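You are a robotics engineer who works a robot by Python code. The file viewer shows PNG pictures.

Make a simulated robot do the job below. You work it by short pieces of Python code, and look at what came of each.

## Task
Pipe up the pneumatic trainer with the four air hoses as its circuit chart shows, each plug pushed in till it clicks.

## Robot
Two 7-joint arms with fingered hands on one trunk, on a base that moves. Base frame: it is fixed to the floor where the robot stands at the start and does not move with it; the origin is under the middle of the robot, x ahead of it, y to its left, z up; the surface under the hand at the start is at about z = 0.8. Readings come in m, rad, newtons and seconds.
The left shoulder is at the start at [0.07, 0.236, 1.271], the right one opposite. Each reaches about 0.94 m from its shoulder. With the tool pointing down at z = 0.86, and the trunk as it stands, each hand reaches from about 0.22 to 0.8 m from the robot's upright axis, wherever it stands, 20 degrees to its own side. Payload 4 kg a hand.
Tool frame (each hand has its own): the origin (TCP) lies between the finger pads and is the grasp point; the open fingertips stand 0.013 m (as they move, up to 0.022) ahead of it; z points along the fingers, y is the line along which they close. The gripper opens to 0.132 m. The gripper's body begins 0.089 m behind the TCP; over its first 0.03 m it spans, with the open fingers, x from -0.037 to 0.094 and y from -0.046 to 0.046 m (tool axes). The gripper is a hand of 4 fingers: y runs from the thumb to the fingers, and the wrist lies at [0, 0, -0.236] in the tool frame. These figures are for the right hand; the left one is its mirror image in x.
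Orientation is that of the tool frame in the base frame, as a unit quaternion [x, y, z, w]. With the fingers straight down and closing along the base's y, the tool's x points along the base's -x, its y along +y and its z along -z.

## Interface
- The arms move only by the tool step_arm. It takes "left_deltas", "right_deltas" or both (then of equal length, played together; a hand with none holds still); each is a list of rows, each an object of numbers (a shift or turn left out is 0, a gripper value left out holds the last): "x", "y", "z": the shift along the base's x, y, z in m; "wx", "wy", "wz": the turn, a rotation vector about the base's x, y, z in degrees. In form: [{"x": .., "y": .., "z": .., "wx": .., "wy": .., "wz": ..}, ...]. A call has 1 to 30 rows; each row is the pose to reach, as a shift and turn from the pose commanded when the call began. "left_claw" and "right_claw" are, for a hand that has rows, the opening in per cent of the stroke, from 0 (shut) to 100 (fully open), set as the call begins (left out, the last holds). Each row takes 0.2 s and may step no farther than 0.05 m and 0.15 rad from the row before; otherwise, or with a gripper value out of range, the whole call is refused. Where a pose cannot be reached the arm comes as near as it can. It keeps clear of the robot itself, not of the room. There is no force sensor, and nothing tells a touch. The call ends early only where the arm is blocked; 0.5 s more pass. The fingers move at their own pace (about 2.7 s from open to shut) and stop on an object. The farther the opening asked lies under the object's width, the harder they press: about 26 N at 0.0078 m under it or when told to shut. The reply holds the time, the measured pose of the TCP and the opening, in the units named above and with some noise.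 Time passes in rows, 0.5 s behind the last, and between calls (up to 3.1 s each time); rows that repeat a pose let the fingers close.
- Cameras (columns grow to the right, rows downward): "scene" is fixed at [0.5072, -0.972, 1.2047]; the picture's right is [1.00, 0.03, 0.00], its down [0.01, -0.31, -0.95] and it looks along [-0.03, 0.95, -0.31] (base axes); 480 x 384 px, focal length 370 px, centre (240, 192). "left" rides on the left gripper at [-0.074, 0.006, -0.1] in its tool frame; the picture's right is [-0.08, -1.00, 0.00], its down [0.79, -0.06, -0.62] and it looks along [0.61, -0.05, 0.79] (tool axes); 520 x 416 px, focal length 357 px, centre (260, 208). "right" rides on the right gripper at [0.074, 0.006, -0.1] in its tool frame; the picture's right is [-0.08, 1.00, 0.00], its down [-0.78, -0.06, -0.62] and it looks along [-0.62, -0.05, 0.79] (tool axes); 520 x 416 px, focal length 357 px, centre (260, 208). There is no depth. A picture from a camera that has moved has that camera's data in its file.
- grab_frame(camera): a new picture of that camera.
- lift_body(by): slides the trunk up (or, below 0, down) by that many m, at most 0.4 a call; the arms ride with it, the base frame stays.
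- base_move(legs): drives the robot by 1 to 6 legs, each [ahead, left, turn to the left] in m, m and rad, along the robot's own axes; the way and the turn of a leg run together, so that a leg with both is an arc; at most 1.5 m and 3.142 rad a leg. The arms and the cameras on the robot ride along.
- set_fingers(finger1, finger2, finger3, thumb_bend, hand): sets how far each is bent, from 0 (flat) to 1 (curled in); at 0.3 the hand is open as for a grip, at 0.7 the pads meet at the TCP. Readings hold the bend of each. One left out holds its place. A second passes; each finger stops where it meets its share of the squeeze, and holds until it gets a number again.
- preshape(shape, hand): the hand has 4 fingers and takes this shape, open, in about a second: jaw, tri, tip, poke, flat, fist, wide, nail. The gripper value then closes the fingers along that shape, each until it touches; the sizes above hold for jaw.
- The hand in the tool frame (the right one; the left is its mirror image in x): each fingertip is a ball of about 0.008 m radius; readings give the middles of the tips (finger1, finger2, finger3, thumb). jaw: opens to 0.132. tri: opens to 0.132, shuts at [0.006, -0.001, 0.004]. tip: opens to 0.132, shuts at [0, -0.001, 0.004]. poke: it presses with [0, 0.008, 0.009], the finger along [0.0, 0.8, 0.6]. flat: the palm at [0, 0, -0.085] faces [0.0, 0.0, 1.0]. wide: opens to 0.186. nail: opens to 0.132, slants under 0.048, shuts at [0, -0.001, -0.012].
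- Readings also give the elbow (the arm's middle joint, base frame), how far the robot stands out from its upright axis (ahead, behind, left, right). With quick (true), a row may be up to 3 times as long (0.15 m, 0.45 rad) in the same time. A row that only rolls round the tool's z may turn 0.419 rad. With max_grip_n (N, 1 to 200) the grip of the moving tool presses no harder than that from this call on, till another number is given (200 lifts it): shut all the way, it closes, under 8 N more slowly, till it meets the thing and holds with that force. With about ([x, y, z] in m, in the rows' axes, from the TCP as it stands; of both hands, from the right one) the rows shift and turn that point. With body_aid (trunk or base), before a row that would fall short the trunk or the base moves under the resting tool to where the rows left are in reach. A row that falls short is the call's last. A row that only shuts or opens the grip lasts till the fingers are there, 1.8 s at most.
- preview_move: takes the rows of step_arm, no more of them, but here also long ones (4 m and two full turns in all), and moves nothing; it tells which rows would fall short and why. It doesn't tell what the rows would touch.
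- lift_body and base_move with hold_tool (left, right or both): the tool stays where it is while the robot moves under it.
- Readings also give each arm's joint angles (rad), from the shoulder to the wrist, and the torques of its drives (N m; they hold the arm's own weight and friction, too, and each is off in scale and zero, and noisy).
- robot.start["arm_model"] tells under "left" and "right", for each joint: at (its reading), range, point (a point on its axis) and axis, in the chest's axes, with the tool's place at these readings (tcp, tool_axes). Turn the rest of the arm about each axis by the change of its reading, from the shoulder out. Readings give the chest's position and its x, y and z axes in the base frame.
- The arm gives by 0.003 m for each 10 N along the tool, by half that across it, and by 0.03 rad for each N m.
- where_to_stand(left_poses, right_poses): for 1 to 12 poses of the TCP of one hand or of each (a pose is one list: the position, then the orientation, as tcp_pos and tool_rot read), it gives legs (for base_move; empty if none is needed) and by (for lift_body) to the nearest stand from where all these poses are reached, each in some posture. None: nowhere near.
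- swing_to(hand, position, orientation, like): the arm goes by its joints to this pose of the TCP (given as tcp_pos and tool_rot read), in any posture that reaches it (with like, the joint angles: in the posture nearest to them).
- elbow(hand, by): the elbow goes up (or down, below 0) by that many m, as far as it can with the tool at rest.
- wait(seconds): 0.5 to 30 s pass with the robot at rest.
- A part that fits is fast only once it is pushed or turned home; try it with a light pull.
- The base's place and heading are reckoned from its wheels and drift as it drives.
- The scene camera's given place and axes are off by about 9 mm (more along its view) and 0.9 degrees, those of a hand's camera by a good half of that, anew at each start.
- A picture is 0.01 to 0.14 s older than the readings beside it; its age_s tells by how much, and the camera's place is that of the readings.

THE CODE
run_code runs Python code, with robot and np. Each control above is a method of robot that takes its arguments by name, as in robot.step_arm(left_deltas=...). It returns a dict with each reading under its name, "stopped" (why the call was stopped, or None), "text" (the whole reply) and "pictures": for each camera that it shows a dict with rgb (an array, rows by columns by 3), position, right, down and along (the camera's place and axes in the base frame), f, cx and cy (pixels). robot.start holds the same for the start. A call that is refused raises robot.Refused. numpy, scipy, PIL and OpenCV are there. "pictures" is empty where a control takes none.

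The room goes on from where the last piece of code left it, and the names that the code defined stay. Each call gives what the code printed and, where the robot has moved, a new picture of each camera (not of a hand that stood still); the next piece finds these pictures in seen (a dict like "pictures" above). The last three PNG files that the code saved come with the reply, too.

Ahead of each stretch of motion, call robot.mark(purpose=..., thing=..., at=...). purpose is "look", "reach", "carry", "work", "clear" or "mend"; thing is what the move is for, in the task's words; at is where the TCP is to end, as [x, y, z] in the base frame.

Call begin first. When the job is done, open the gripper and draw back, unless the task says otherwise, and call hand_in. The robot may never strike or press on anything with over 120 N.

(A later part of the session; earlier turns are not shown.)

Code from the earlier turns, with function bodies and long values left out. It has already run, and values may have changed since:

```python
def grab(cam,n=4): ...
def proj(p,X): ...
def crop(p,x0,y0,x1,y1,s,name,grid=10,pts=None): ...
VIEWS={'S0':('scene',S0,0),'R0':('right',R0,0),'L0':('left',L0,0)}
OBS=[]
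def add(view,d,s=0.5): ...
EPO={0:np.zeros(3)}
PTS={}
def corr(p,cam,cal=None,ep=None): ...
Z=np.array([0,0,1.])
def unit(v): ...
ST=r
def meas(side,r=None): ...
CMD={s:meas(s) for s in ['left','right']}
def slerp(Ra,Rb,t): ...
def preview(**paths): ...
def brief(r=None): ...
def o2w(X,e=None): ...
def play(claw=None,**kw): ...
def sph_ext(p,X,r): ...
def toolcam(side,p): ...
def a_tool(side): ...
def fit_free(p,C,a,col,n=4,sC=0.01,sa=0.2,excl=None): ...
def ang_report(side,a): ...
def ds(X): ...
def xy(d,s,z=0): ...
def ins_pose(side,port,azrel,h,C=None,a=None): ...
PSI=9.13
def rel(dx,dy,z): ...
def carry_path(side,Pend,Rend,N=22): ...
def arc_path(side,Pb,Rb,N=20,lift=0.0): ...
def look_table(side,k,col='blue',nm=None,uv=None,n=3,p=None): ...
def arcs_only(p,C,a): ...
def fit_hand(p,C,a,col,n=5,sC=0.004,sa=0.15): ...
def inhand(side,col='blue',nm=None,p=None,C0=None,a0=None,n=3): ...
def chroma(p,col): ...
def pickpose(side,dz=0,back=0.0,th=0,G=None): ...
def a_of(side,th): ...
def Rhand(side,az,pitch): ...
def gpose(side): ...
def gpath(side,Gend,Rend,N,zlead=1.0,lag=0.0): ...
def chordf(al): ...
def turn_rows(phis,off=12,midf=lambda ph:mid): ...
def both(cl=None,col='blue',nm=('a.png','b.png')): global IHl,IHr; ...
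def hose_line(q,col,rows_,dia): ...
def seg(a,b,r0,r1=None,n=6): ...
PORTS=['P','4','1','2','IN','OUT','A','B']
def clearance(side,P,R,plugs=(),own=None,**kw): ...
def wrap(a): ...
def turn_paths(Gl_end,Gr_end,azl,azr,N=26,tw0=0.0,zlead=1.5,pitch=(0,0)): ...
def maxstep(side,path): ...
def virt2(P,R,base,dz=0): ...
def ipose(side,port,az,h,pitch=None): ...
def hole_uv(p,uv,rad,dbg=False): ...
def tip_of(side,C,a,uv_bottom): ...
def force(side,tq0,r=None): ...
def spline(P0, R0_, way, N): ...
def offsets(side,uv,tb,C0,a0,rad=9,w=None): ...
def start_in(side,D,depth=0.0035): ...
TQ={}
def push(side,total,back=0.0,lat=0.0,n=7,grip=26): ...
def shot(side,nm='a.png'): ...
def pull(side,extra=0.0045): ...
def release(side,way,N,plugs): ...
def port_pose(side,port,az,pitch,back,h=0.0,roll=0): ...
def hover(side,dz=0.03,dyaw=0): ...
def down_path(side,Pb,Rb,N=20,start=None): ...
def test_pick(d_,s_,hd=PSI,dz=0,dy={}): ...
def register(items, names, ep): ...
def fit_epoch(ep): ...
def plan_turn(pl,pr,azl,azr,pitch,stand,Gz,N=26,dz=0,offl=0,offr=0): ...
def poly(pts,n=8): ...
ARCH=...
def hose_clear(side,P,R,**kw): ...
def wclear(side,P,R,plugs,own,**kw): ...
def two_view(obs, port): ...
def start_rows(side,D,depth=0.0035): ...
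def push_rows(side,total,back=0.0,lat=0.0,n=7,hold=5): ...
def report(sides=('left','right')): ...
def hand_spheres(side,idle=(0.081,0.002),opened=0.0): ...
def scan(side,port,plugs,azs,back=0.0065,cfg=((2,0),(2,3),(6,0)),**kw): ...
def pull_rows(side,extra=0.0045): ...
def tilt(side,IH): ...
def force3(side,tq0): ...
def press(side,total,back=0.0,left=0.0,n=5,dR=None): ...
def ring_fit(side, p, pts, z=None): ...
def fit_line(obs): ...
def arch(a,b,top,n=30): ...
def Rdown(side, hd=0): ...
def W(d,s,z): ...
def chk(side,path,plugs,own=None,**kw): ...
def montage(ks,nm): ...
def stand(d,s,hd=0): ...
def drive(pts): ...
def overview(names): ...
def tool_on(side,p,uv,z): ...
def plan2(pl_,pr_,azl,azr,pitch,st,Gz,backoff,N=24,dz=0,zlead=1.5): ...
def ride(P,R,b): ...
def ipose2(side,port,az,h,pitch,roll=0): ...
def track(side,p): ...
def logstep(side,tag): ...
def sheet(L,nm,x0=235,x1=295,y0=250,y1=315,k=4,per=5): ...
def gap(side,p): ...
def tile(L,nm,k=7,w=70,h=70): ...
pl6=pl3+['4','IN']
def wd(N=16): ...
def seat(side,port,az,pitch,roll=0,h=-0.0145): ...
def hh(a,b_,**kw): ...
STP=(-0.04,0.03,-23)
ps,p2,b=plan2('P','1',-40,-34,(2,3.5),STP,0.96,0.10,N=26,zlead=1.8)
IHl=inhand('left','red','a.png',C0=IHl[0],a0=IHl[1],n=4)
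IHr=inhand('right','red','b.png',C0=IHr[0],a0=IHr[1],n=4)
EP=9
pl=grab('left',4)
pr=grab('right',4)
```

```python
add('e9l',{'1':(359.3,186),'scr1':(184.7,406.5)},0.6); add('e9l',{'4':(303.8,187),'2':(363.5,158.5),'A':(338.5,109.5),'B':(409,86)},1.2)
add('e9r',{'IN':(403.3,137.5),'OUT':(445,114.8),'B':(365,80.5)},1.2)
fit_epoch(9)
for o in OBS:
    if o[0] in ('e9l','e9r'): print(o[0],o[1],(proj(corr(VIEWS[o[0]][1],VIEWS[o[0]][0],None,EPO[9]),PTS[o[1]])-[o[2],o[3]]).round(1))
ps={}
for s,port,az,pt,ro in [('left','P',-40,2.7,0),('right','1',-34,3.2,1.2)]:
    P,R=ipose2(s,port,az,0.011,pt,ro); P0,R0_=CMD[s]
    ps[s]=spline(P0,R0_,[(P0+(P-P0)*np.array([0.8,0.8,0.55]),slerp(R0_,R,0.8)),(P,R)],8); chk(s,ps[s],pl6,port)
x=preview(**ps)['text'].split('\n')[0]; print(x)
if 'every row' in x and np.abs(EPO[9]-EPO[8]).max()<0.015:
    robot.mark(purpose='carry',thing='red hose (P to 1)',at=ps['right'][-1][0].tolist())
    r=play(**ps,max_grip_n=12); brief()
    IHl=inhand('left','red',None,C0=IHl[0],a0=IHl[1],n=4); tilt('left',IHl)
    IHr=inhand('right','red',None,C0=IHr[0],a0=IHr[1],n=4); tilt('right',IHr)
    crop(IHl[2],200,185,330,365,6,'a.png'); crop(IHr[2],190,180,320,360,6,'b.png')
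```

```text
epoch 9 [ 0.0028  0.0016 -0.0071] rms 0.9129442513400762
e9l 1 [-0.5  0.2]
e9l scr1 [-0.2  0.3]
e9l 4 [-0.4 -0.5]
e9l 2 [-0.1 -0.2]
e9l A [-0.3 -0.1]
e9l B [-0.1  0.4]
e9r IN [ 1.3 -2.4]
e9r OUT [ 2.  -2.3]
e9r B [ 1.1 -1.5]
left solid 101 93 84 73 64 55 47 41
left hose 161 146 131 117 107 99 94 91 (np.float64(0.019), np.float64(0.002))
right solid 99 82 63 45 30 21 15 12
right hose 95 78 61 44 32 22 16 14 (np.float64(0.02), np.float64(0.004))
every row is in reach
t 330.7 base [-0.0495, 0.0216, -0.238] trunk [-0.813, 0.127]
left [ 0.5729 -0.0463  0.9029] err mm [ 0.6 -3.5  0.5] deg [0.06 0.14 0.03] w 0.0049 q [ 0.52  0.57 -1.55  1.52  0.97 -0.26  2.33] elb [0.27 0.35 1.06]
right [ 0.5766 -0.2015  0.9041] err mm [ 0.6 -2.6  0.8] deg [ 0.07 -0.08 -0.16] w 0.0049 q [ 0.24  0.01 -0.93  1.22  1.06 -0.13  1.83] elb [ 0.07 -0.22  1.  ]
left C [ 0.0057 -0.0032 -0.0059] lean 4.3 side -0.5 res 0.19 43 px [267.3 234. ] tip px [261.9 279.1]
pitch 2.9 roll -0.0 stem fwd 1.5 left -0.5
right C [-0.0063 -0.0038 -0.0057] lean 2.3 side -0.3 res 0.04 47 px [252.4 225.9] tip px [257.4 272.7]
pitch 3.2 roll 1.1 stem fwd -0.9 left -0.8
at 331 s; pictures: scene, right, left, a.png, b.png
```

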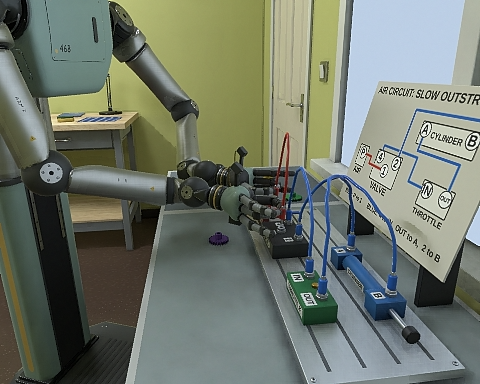

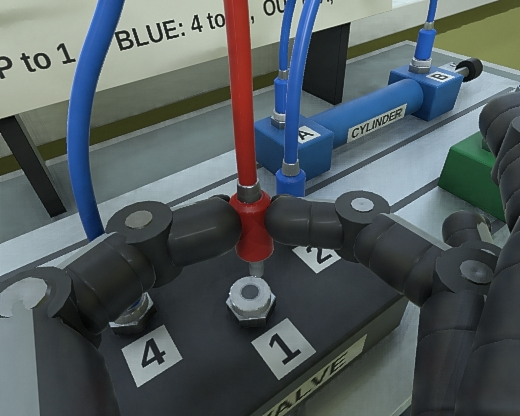

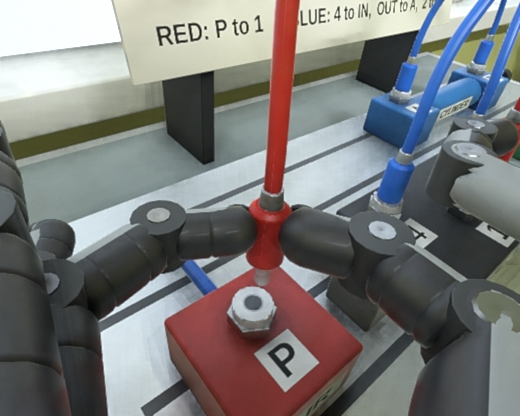

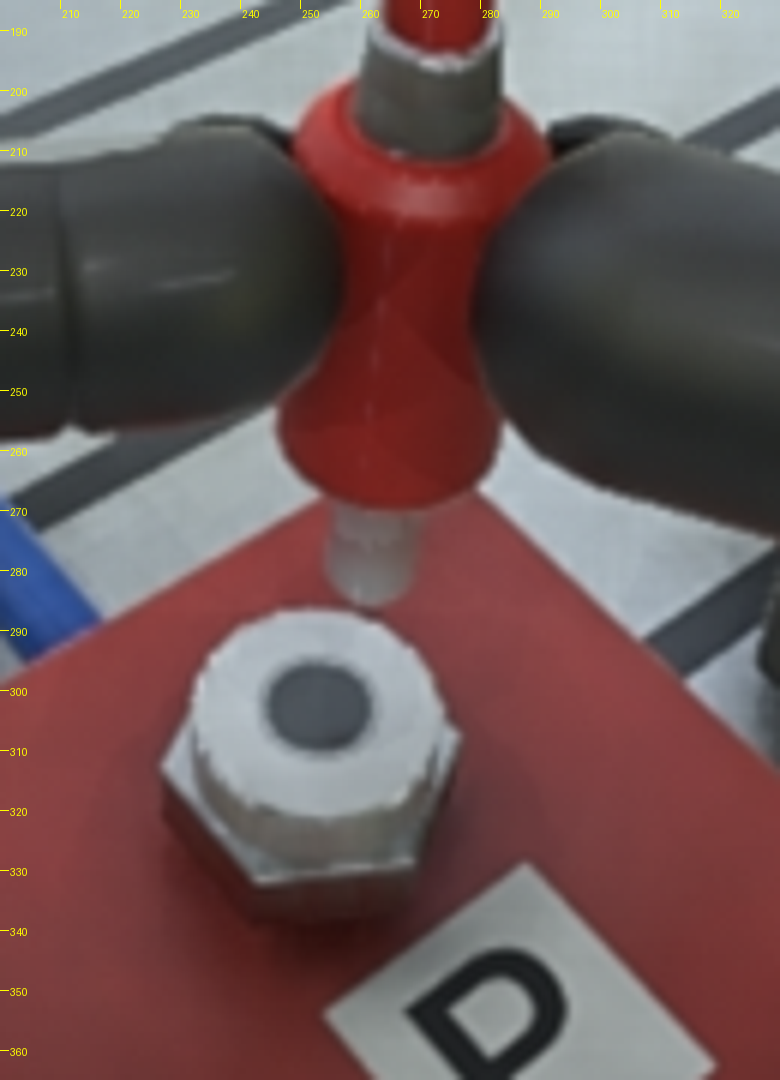

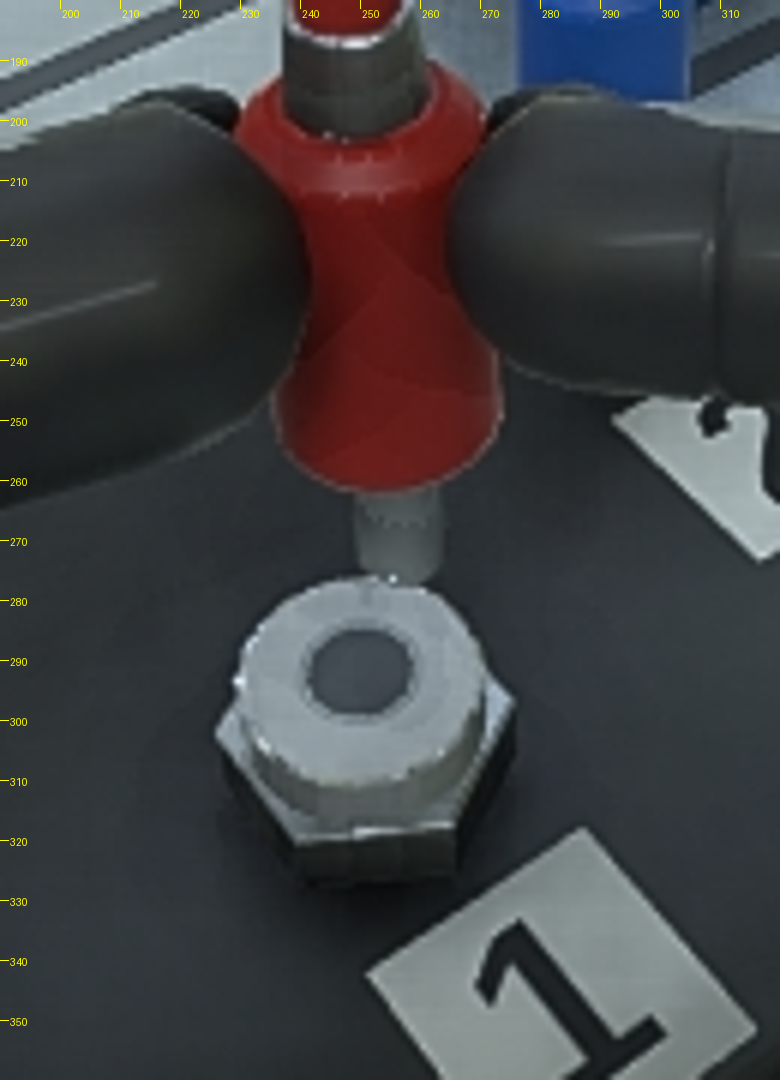

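```python
g=robot.grab_frame(camera='left'); print([k for k in g.keys()])
print(g.get('text','')[:900])
IHl=(IHl[0],IHl[1],grab('left',4)); IHr=(IHr[0],IHr[1],grab('right',4))
Dl=offsets('left',(253.2,302.7),(261.3,285.8),np.array([0.0055,-0.0031,-0.0060]),a_of('left',2.7))
Dr=offsets('right',(250,291.7),(256.8,277.5),np.array([-0.0063,-0.0038,-0.0057]),a_of('right',2.3))
brief()
```

```text
['stopped', 'text', 'taken', 'pictures']
taken
left hole px [253.3 302.9 222.9] ring px expected 41.8 tip [ 0.031  -0.0031 -0.005 ] model [ 0.0308 -0.0031 -0.0048] hole-tip [ -1.2   3.4 -10.7]
right hole px [250.1 292.  215. ] ring px expected 40.7 tip [-0.0317 -0.0042 -0.0047] model [-0.0316 -0.0038 -0.0047] hole-tip [  0.4   3.5 -10.9]
t 330.7 base [-0.0495, 0.0216, -0.238] trunk [-0.813, 0.127]
left [ 0.5729 -0.0463  0.9029] err mm [ 0.6 -3.5  0.5] deg [0.06 0.14 0.03] w 0.0049 q [ 0.52  0.57 -1.55  1.52  0.97 -0.26  2.33] elb [0.27 0.35 1.06]
right [ 0.5766 -0.2015  0.9041] err mm [ 0.6 -2.6  0.8] deg [ 0.07 -0.08 -0.16] w 0.0049 q [ 0.24  0.01 -0.93  1.22  1.06 -0.13  1.83] elb [ 0.07 -0.22  1.  ]
at 331 s; pictures: none, as the robot has not moved
```

```python
robot.mark(purpose='work',thing='red hose plugs into ports P and 1',at=(meas('right')[0]+Dr-Z*0.0145).tolist())
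rows={}
for s,D in [('left',Dl),('right',Dr)]:
    P,R=CMD[s]; e=meas(s)[0]-P; dxy=(D+0.5*e)*[1,1,0]; rows[s]=[(P+dxy*0.7-Z*0.0025,R),(P+dxy-Z*0.0055,R)]
r=play(**rows,max_grip_n=12); brief()
IHl=(IHl[0],IHl[1],grab('left',4)); IHr=(IHr[0],IHr[1],grab('right',4))
crop(IHl[2],220,245,310,335,9,'a.png'); crop(IHr[2],210,235,300,325,9,'b.png')
```

```text
t 331.8 base [-0.0495, 0.0216, -0.238] trunk [-0.813, 0.127]
left [ 0.5718 -0.0439  0.8979] err mm [ 0.4 -2.7  1. ] deg [ 0.11  0.04 -0.23] w 0.0049 q [ 0.51  0.56 -1.55  1.51  0.97 -0.24  2.34] elb [0.26 0.35 1.06]
right [ 0.5759 -0.1996  0.897 ] err mm [-0.8 -2.9 -0.8] deg [-0.01 -0.06 -0.08] w 0.0048 q [ 0.24 -0.01 -0.93  1.19  1.06 -0.11  1.84] elb [ 0.07 -0.22  1.  ]
at 332 s; pictures: scene, right, left, a.png, b.png
```

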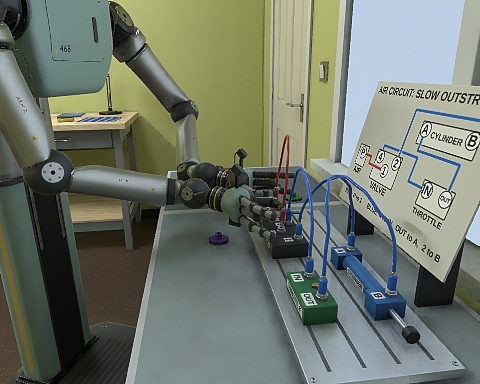

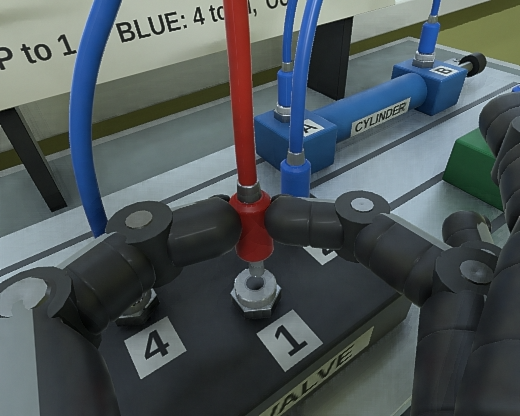

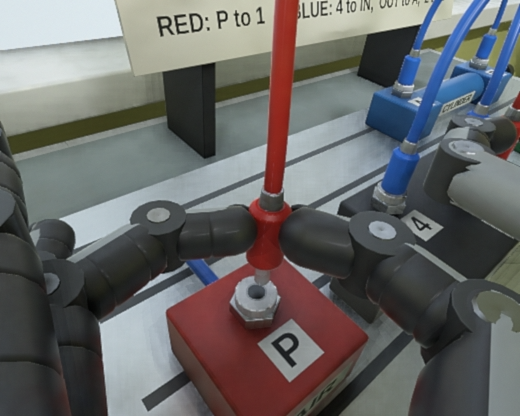

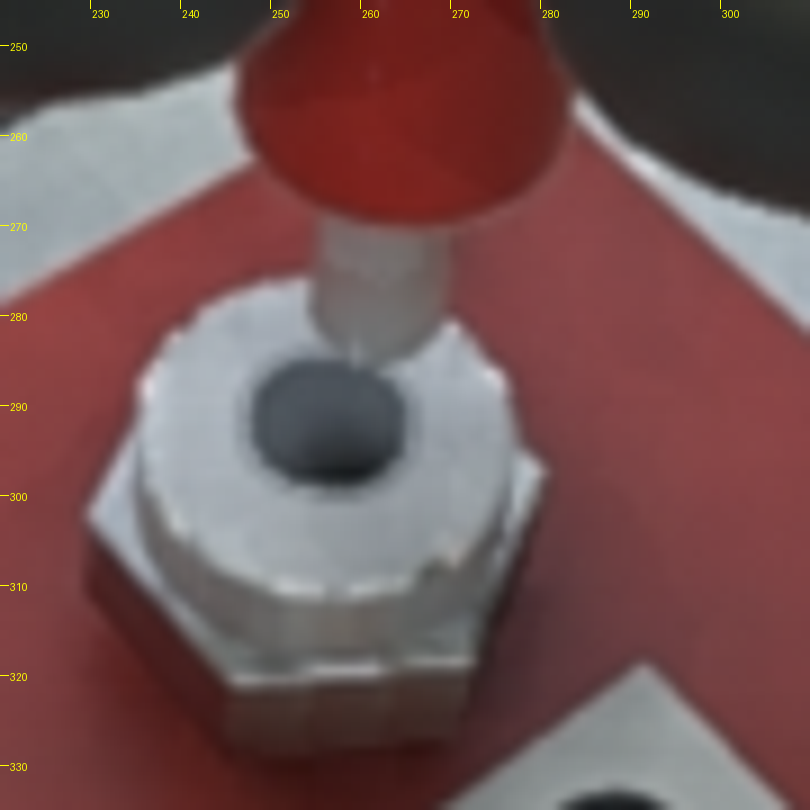

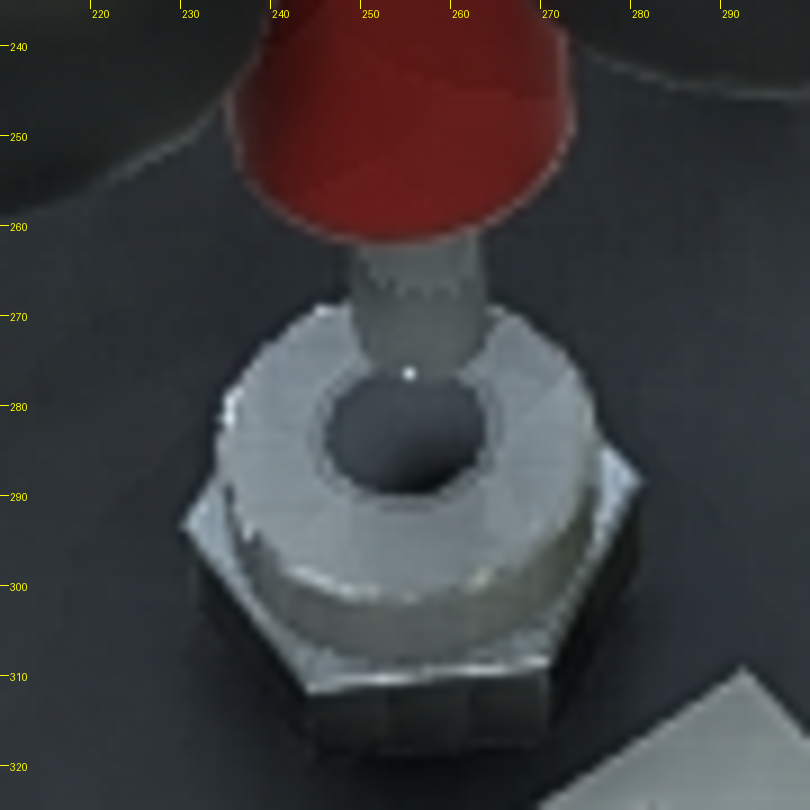

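```python
Dl=offsets('left',(256.5,291.9),(261.3,285.8),np.array([0.0055,-0.0031,-0.0060]),a_of('left',2.7))
Dr=offsets('right',(255,282.8),(256.8,277.5),np.array([-0.0063,-0.0038,-0.0057]),a_of('right',2.3))
for s in ['left','right']: TQ[s]=np.array(ST[s+'_joint torques'])
assert max(np.linalg.norm(Dl[:2]),np.linalg.norm(Dr[:2]))<0.003
rows={}
for s,D in [('left',Dl),('right',Dr)]:
    P,R=CMD[s]; h=-D[2]; dxy=D*[1,1,0]; rows[s]=[(P+dxy-Z*z,R) for z in [h*0.35,h-0.0012,h+0.001,h+0.0035]]
r=play(**rows,max_grip_n=12); report()
for s in ['left','right']: print(force3(s,TQ[s]),ST[s+'_fingertips'])
pa=shot('left','a.png'); pb=shot('right','b.png')
```

```text
left hole px [257.  291.4 219.4] ring px expected 42.5 tip [ 0.031  -0.0031 -0.005 ] model [ 0.0308 -0.0031 -0.0048] hole-tip [-0.3  1.6 -5.2]
right hole px [255.5 281.7 235.4] ring px expected 41.6 tip [-0.0317 -0.0042 -0.0047] model [-0.0316 -0.0038 -0.0047] hole-tip [ 0.2  0.8 -5.4]
left force 1.0 err [ 0.7 -1.8  1. ] w 0.0049 z 0.8892
right force 2.3 err [-1.6 -1.5  0.1] w 0.0048 z 0.889
F on hand fwd 0.3 left 0.0 up 1.0 [[-0.023, 0.0873, 0.0003], [-0.0007, 0.0095, -0.0107], [0.0231, 0.0774, 0.0043], [-0.0005, -0.0149, -0.0118]]
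F on hand fwd -0.2 left 0.4 up 2.3 [[0.0225, 0.078, 0.0028], [0.0002, 0.0088, -0.0112], [-0.023, 0.0781, 0.0035], [0.0004, -0.0148, -0.0118]]
at 333 s; pictures: scene, right, left, a.png, b.png
```

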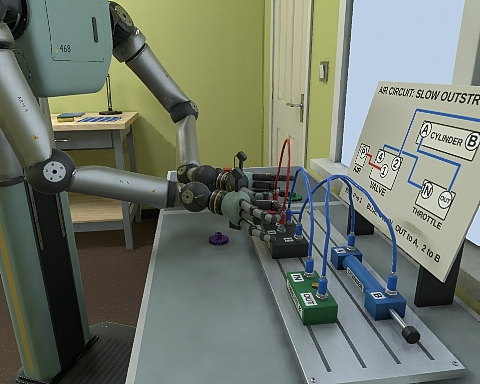

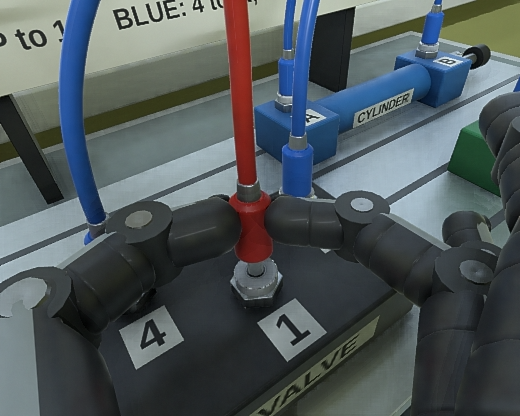

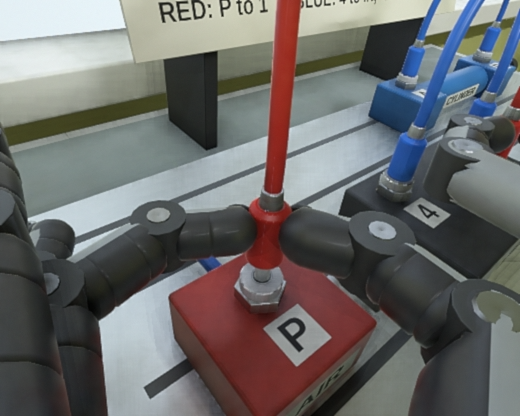

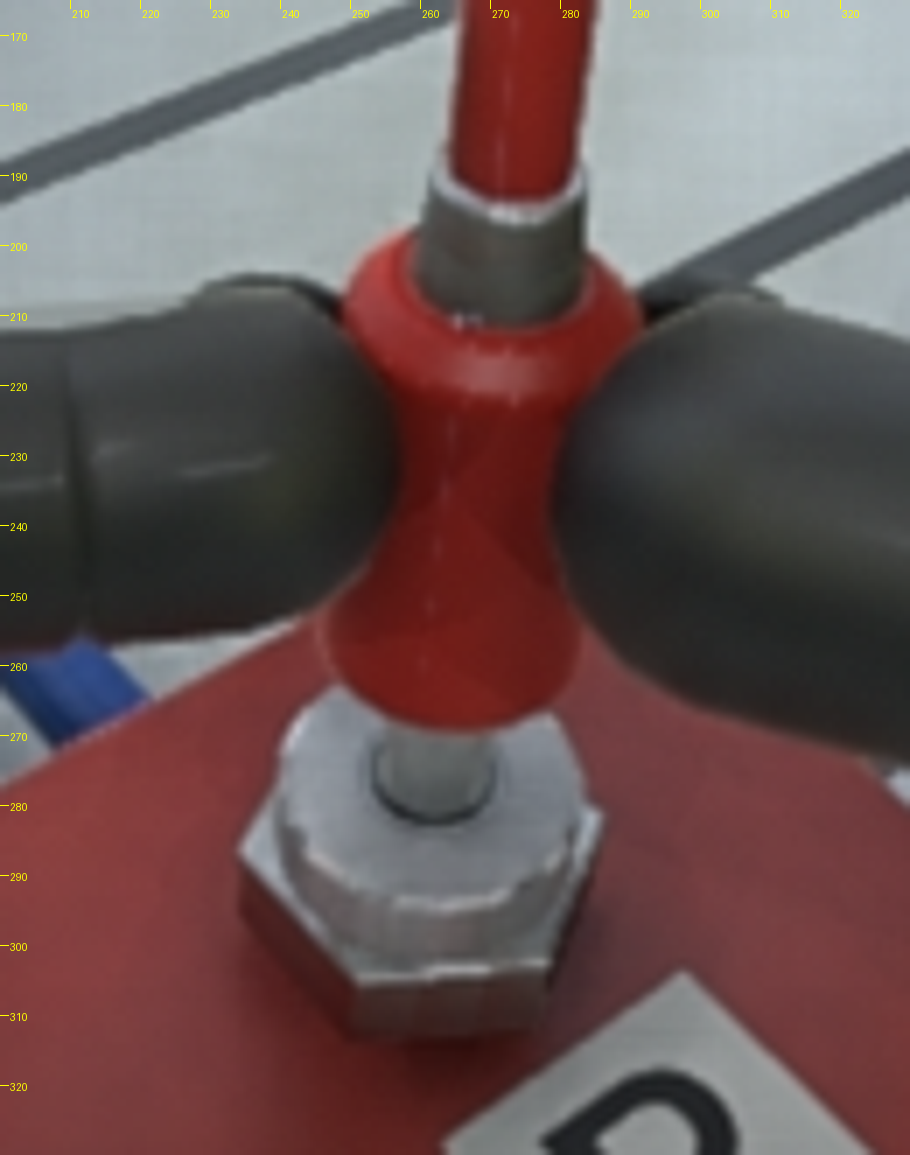

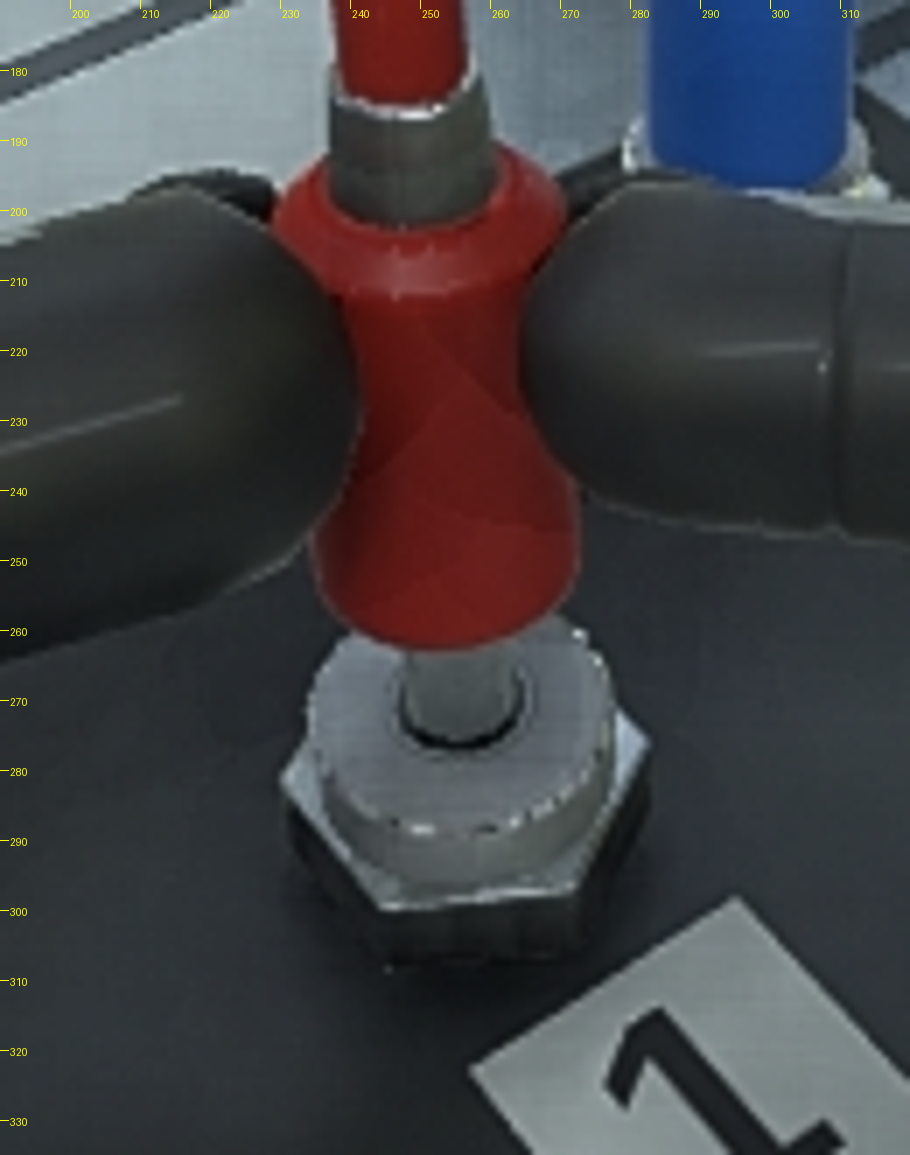

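```python
r=play(left=push_rows('left',0.021,back=0.0,hold=5),right=push_rows('right',0.021,back=0.0003,hold=5),max_grip_n=26); report()
for s in ['left','right']: print(force3(s,TQ[s]),ST[s+'_fingertips'])
pa=shot('left','a.png'); pb=shot('right','b.png'); print(gap('left',pa),gap('right',pb),track('left',pa),track('right',pb))
```

```text
left force 14.5 err [-0.2 -2.1  9.2] w 0.0035 z 0.8764
right force 16.6 err [-1.3 -1.8  8.3] w 0.0036 z 0.8762
F on hand fwd 3.8 left -2.2 up 14.7 [[-0.0232, 0.0888, -0.0006], [-0.0007, 0.0095, -0.0107], [0.0232, 0.0778, 0.0029], [-0.0005, -0.0149, -0.0118]]
F on hand fwd 1.0 left -1.5 up 16.2 [[0.0225, 0.078, 0.0028], [0.0002, 0.009, -0.0101], [-0.023, 0.0781, 0.0035], [0.0004, -0.0148, -0.0118]]
2.7 4.4 266.9690721649315 258.52380952380855
at 336 s; pictures: scene, right, left, a.png, b.png
```

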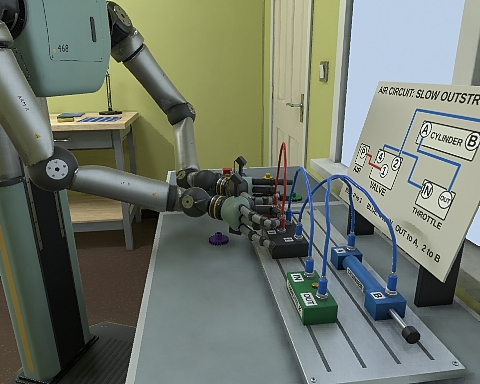

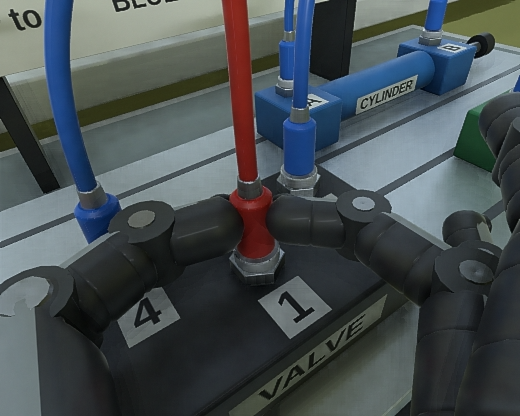

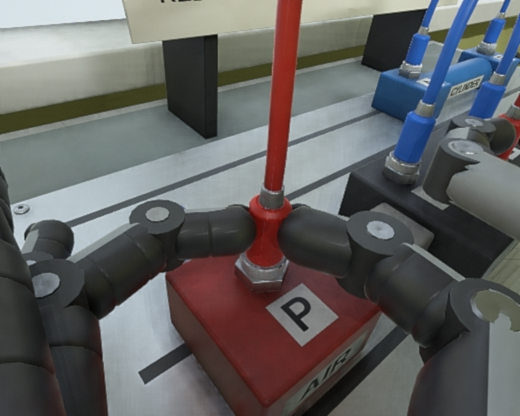

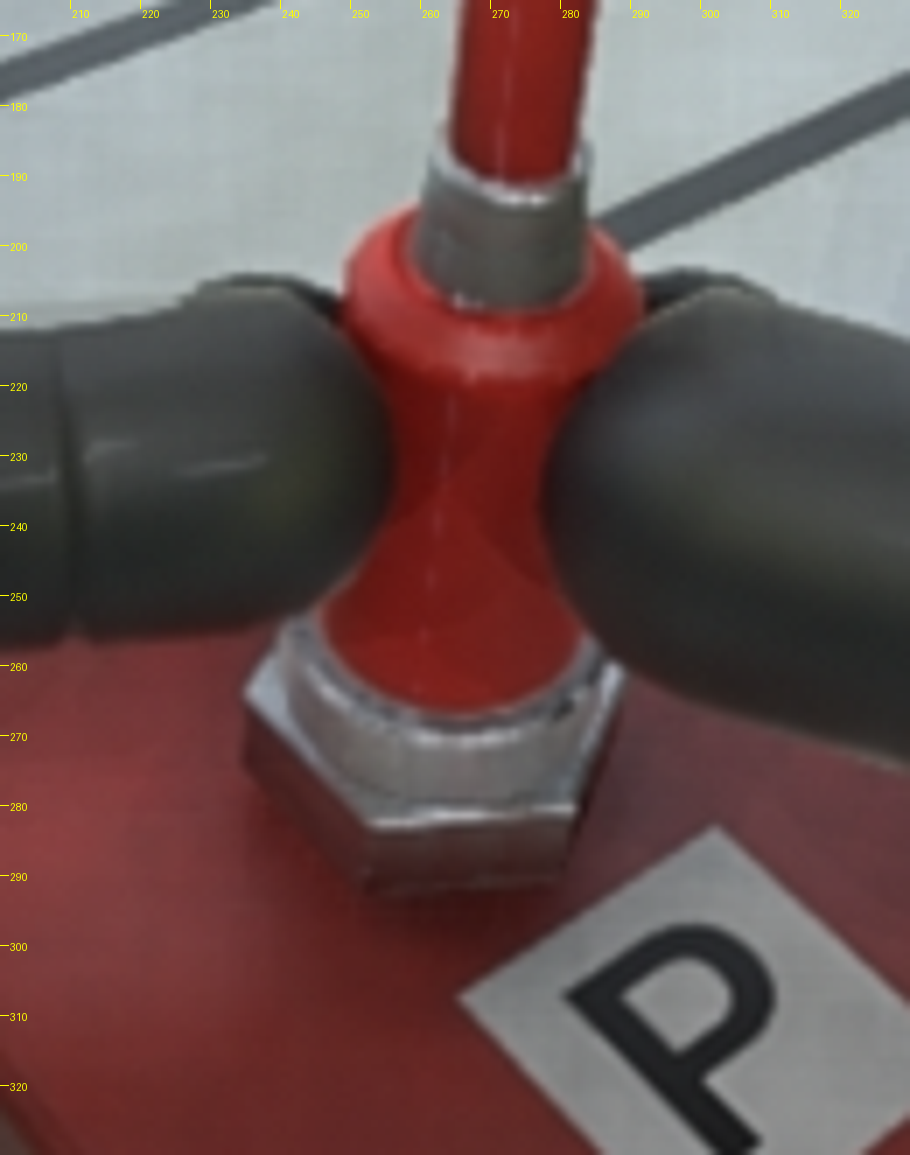

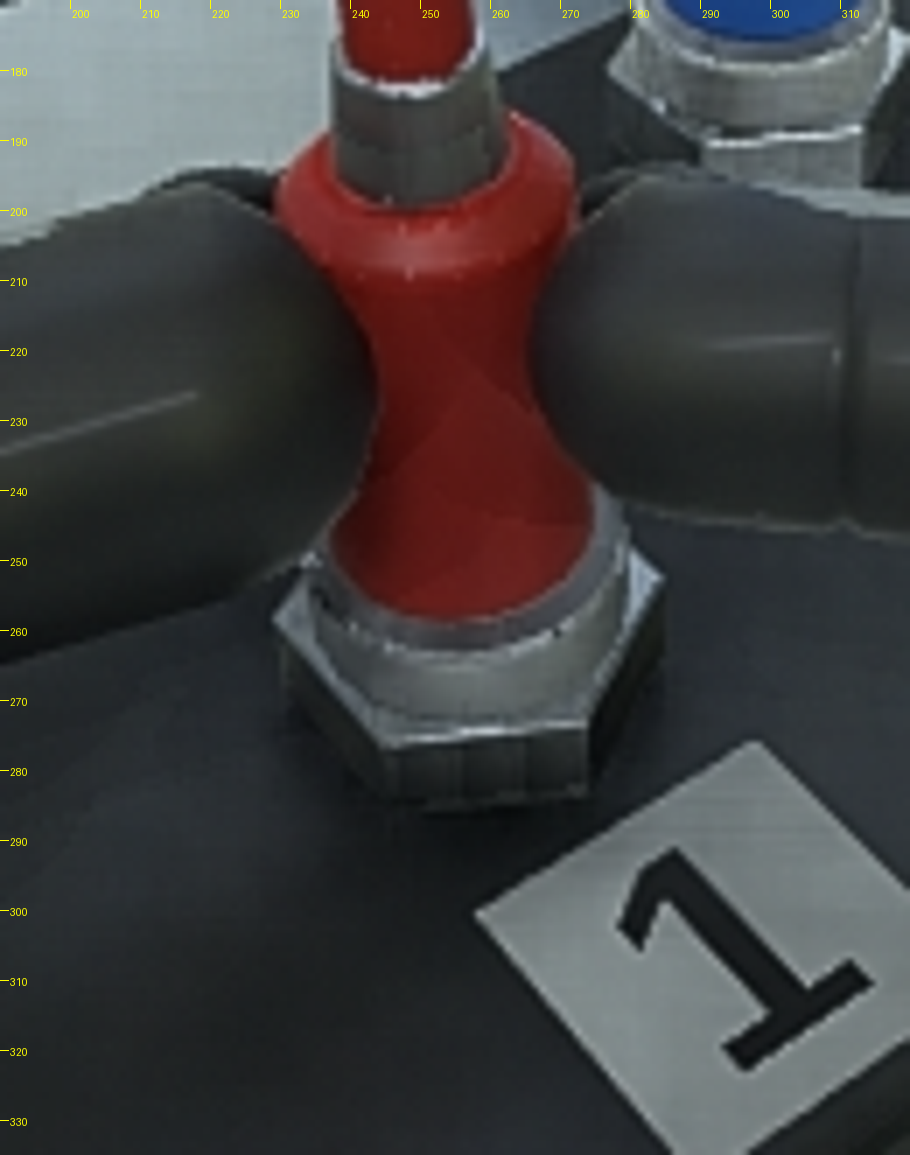

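```python
rows={}
for s,back in [('left',-0.0008),('right',0.0014)]:
    P,R=CMD[s]; h=unit([R[0,2],R[1,2],0]); rows[s]=[(P-h*back*min(1,2*t)-Z*0.0035*t,R) for t in [0.33,0.66,1]]
r=play(**rows,max_grip_n=26); report()
for s in ['left','right']: print(force3(s,TQ[s]),ST[s+'_fingertips'])
pa=shot('left','a.png'); pb=shot('right','b.png'); print(gap('left',pa),gap('right',pb),track('left',pa),track('right',pb))
```

```text
left force 16.4 err [ 0.6 -2.5 10.8] w 0.0033 z 0.8745
right force 17.9 err [-0.5 -2.7 11.2] w 0.0032 z 0.8756
F on hand fwd 4.6 left -2.5 up 16.6 [[-0.0232, 0.0888, -0.0006], [-0.0002, 0.0102, -0.0112], [0.0232, 0.0778, 0.0029], [0.0001, -0.0157, -0.0111]]
F on hand fwd 3.4 left -0.6 up 17.6 [[0.0225, 0.078, 0.0028], [0.0002, 0.009, -0.0101], [-0.023, 0.0781, 0.0035], [0.0004, -0.0148, -0.0118]]
2.8 3.5 263.3369565217073 253.69444444443604
at 337 s; pictures: scene, a.png, b.png
```

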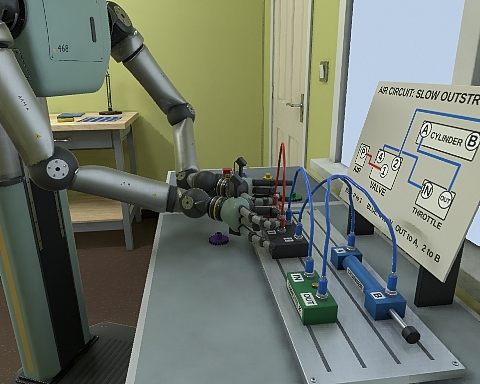

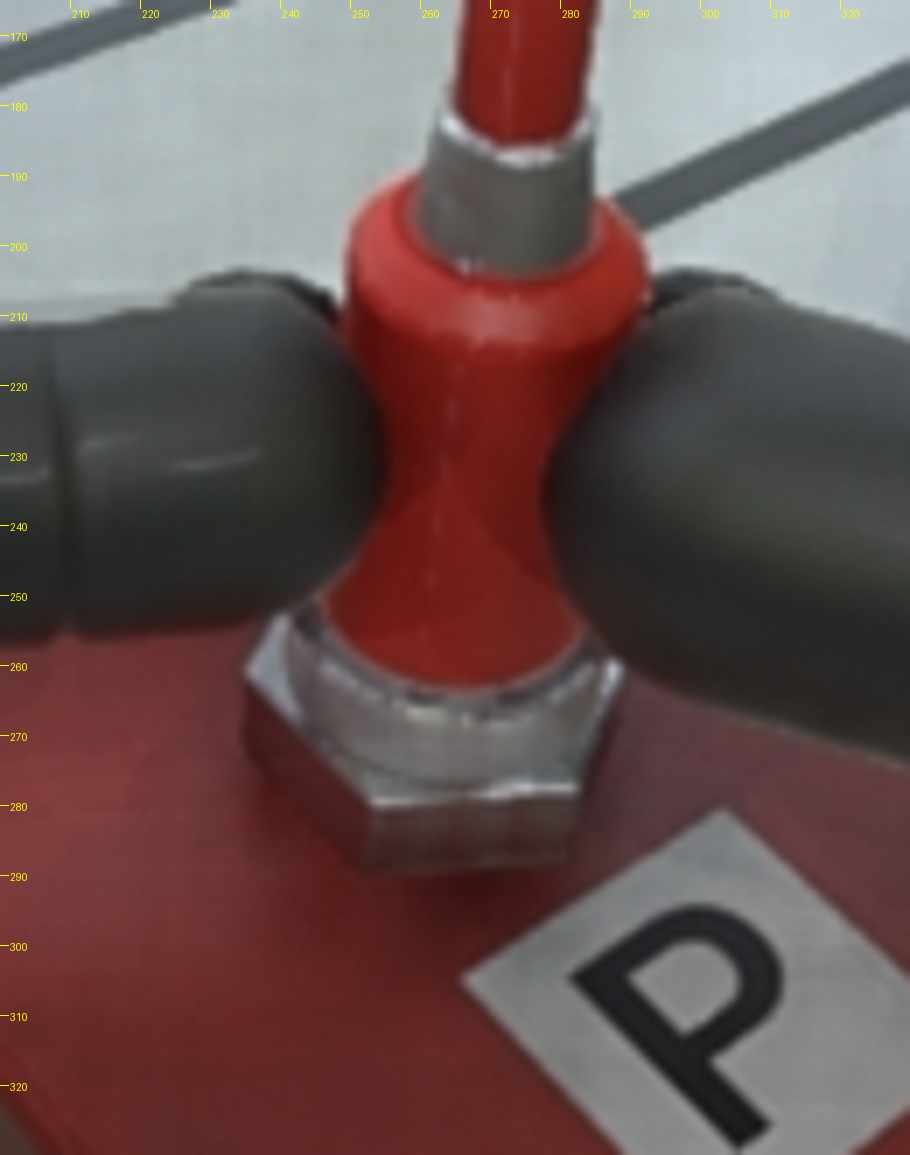

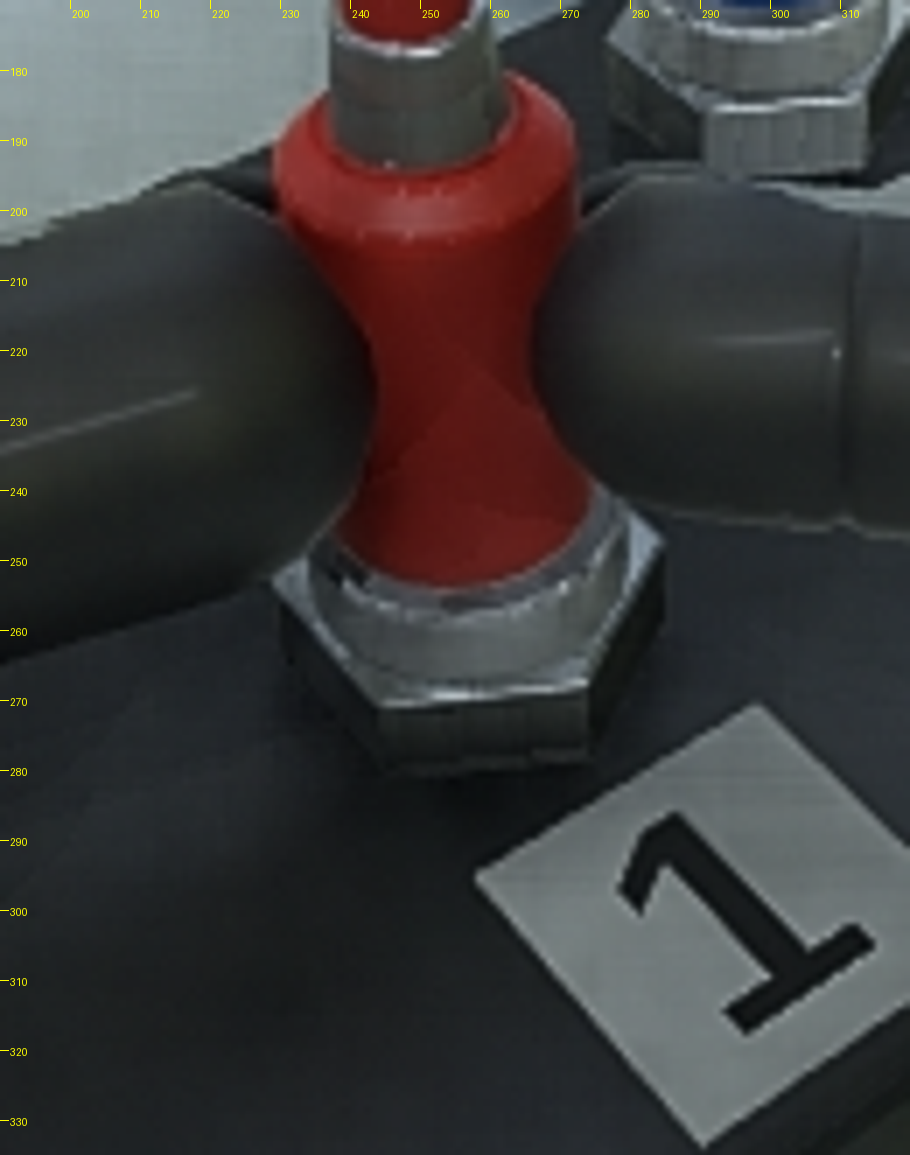

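```python
rows={}
for s,fw in [('left',0.0008),('right',0.0010)]:
    Pm,Rm=meas(s); P,R=CMD[s]; h=unit([R[0,2],R[1,2],0]); Pt=np.array([P[0],P[1],Pm[2]+(0.0028 if s=='left' else 0.0022)])+h*fw
    rows[s]=[(P+(Pt-P)*t,R) for t in [0.35,0.7,0.9,1.0]]
robot.mark(purpose='work',thing='red hose plugs in ports P and 1 (light pull)',at=rows['right'][-1][0].tolist())
r=play(**rows,max_grip_n=26); report()
for s in ['left','right']: print(force3(s,TQ[s]))
pa=shot('left','a.png'); pb=shot('right','b.png'); print(gap('left',pa),gap('right',pb),track('left',pa),track('right',pb))
```

```text
left force -2.4 err [ 0.1 -2.2 -2.7] w 0.0033 z 0.8746
right force -6.4 err [-1.2 -2.4 -2.1] w 0.0032 z 0.8757
F on hand fwd -3.0 left -1.1 up -1.9
F on hand fwd -0.4 left 2.6 up -6.0
3.2 4.0 263.3056994818361 253.8599999999856
at 338 s; pictures: scene, left, a.png, b.png
```

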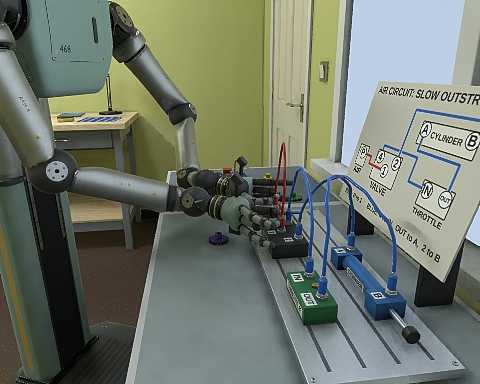

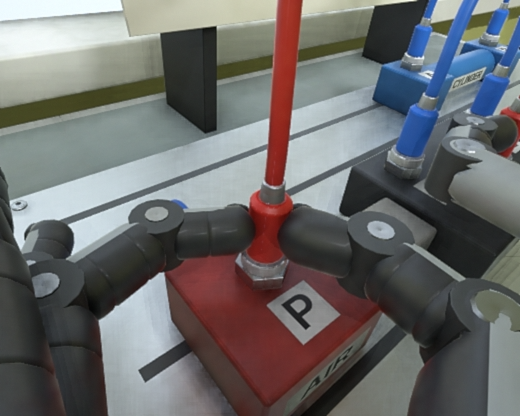

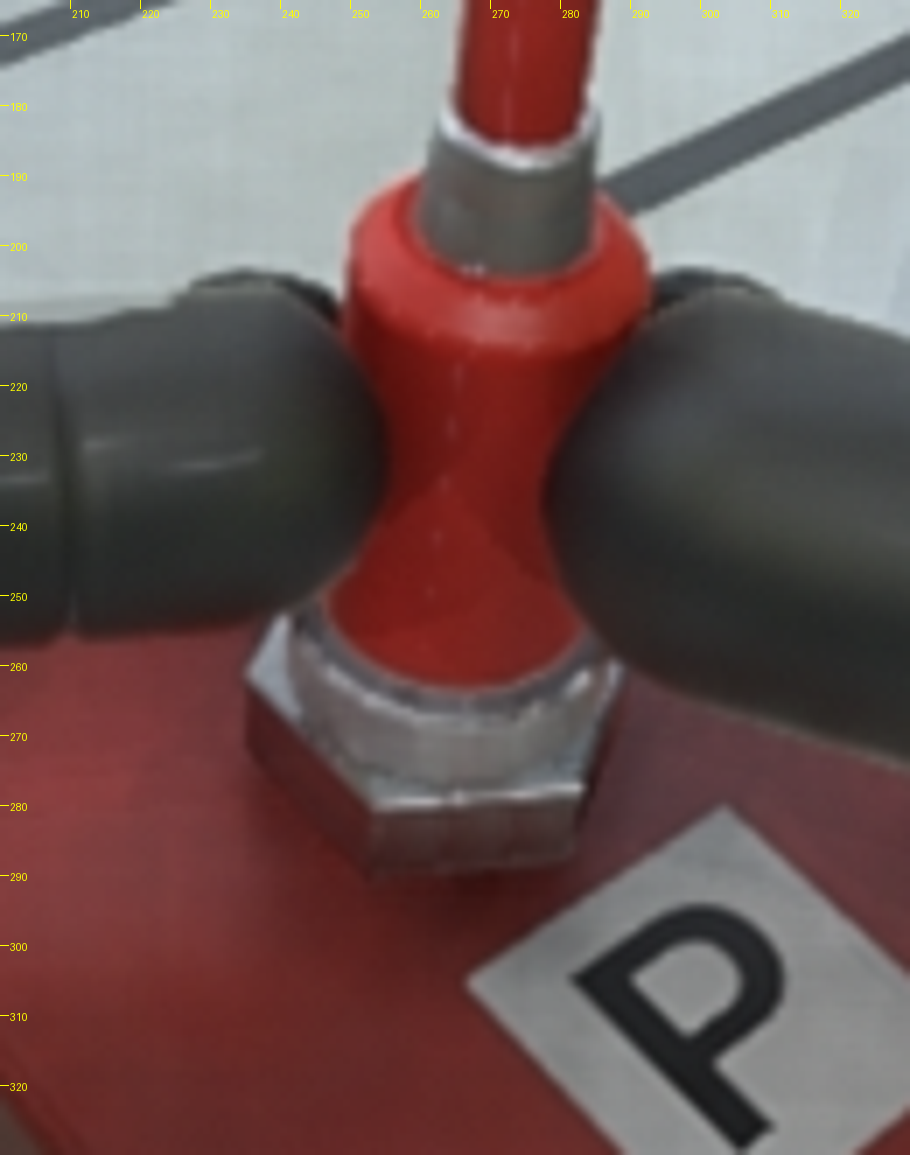

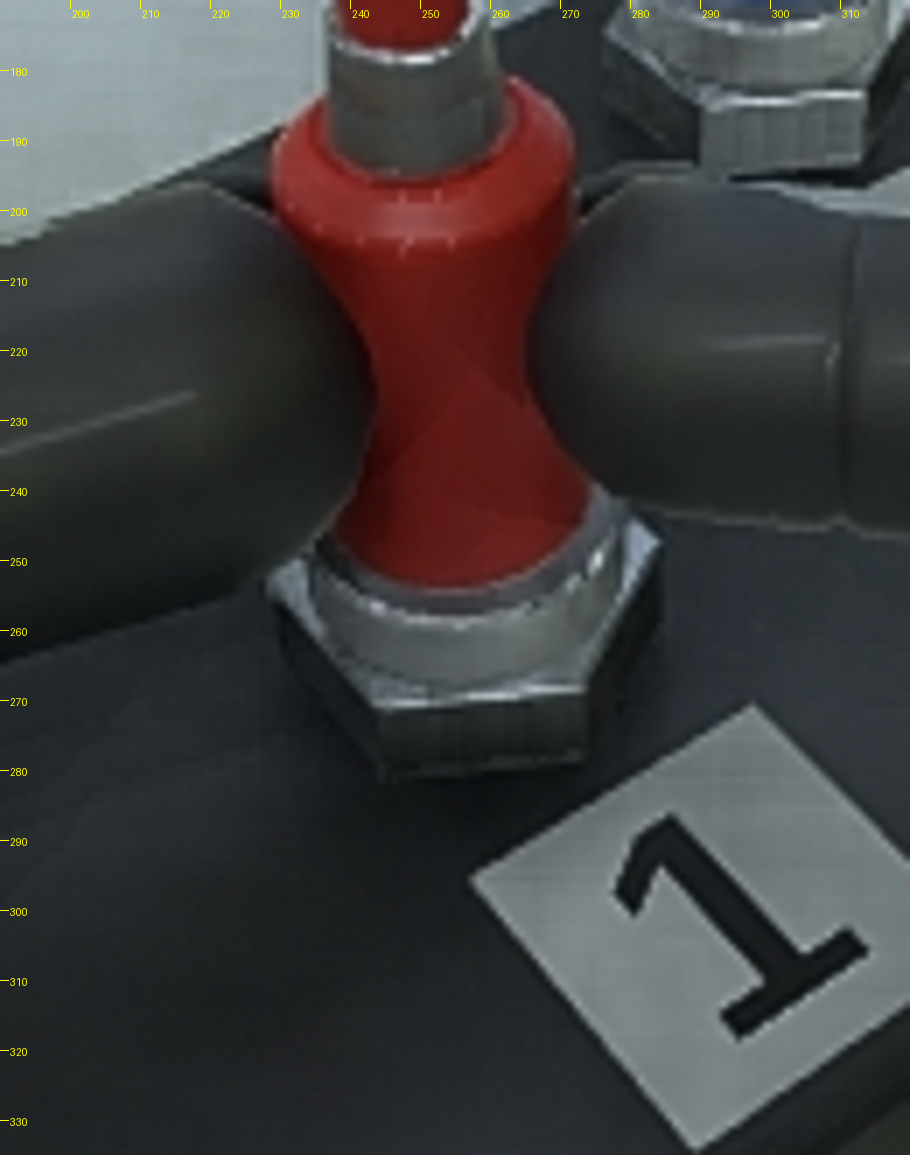

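```python
pl8=pl6+['P','1']; ARCH['P1']=arch('P','1',1.05)
off={s:(meas(s)[0]-CMD[s][0])*[1,1,0] for s in ['left','right']}
for op in [0,0.006,0.009,0.012]: print(op,wclear('right',*meas('right'),pl8,'1',idle=(0.101,-0.011),opened=op),wclear('left',*meas('left'),pl8,'P',idle=(0.101,-0.011),opened=op))
def wd2(N=11):
    ps={}
    for s in ['left','right']:
        P,R=CMD[s]; h=unit([R[0,2],R[1,2],0]); lf=np.cross(Z,h)
        Re=Rhand(s,PSI+(-33 if s=='left' else -25)-np.degrees(EPO[EP][2]),10)
        ps[s]=spline(P,R,[(P-h*0.028+Z*0.011,R),(P-h*0.135+Z*0.07+lf*(0.025 if s=='left' else -0.035),Re)],N)
    return ps
ps=wd2()
for s in ps: chk(s,[(P+off[s]-Z*0.002,R) for P,R in ps[s]],pl8,'P' if s=='left' else '1',idle=(0.101,-0.011),opened=0.009)
print([hh(a_,b_,opened=0.012) for a_,b_ in zip(ps['left'],ps['right'])]); print(preview(**ps)['text'][:100])
print([ds(o2w(ps[s][-1][0])) for s in ps])
```

```text
0 (np.float64(0.009820268497997865), '4', np.int64(53)) (np.float64(0.016112209519218466), 'box1', np.int64(53))
0.006 (np.float64(0.00559738212078565), '4', np.int64(53)) (np.float64(0.016106772709133774), 'box1', np.int64(53))
0.009 (np.float64(0.003803360751156601), '4', np.int64(53)) (np.float64(0.0161139427593639), 'box1', np.int64(53))
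0.012 (np.float64(0.0022988876742144303), '4', np.int64(53)) (np.float64(0.016232201817987877), 'box1', np.int64(53))
left solid 19 23 27 34 43 55 69 84 96 88 84
left hose 12 18 26 35 48 61 76 91 105 118 128 (np.float64(0.018), np.float64(0.027))
right solid 9 16 26 32 41 54 68 78 90 103 113
right hose 13 19 27 37 50 64 80 95 110 123 133 (np.float64(0.019), np.float64(0.03))
[0.026, 0.026, 0.028, 0.034, 0.043, 0.052, 0.06, 0.07, 0.079, 0.087, 0.094]
every row is in reach
left fingertips at the last pose, as now bent (base frame): [[0.507, 0.127, 0.
[array([ 0.4736, -0.0276,  0.9473]), array([ 0.4074, -0.2407,  0.9478])]
at 338 s; pictures: scene
```

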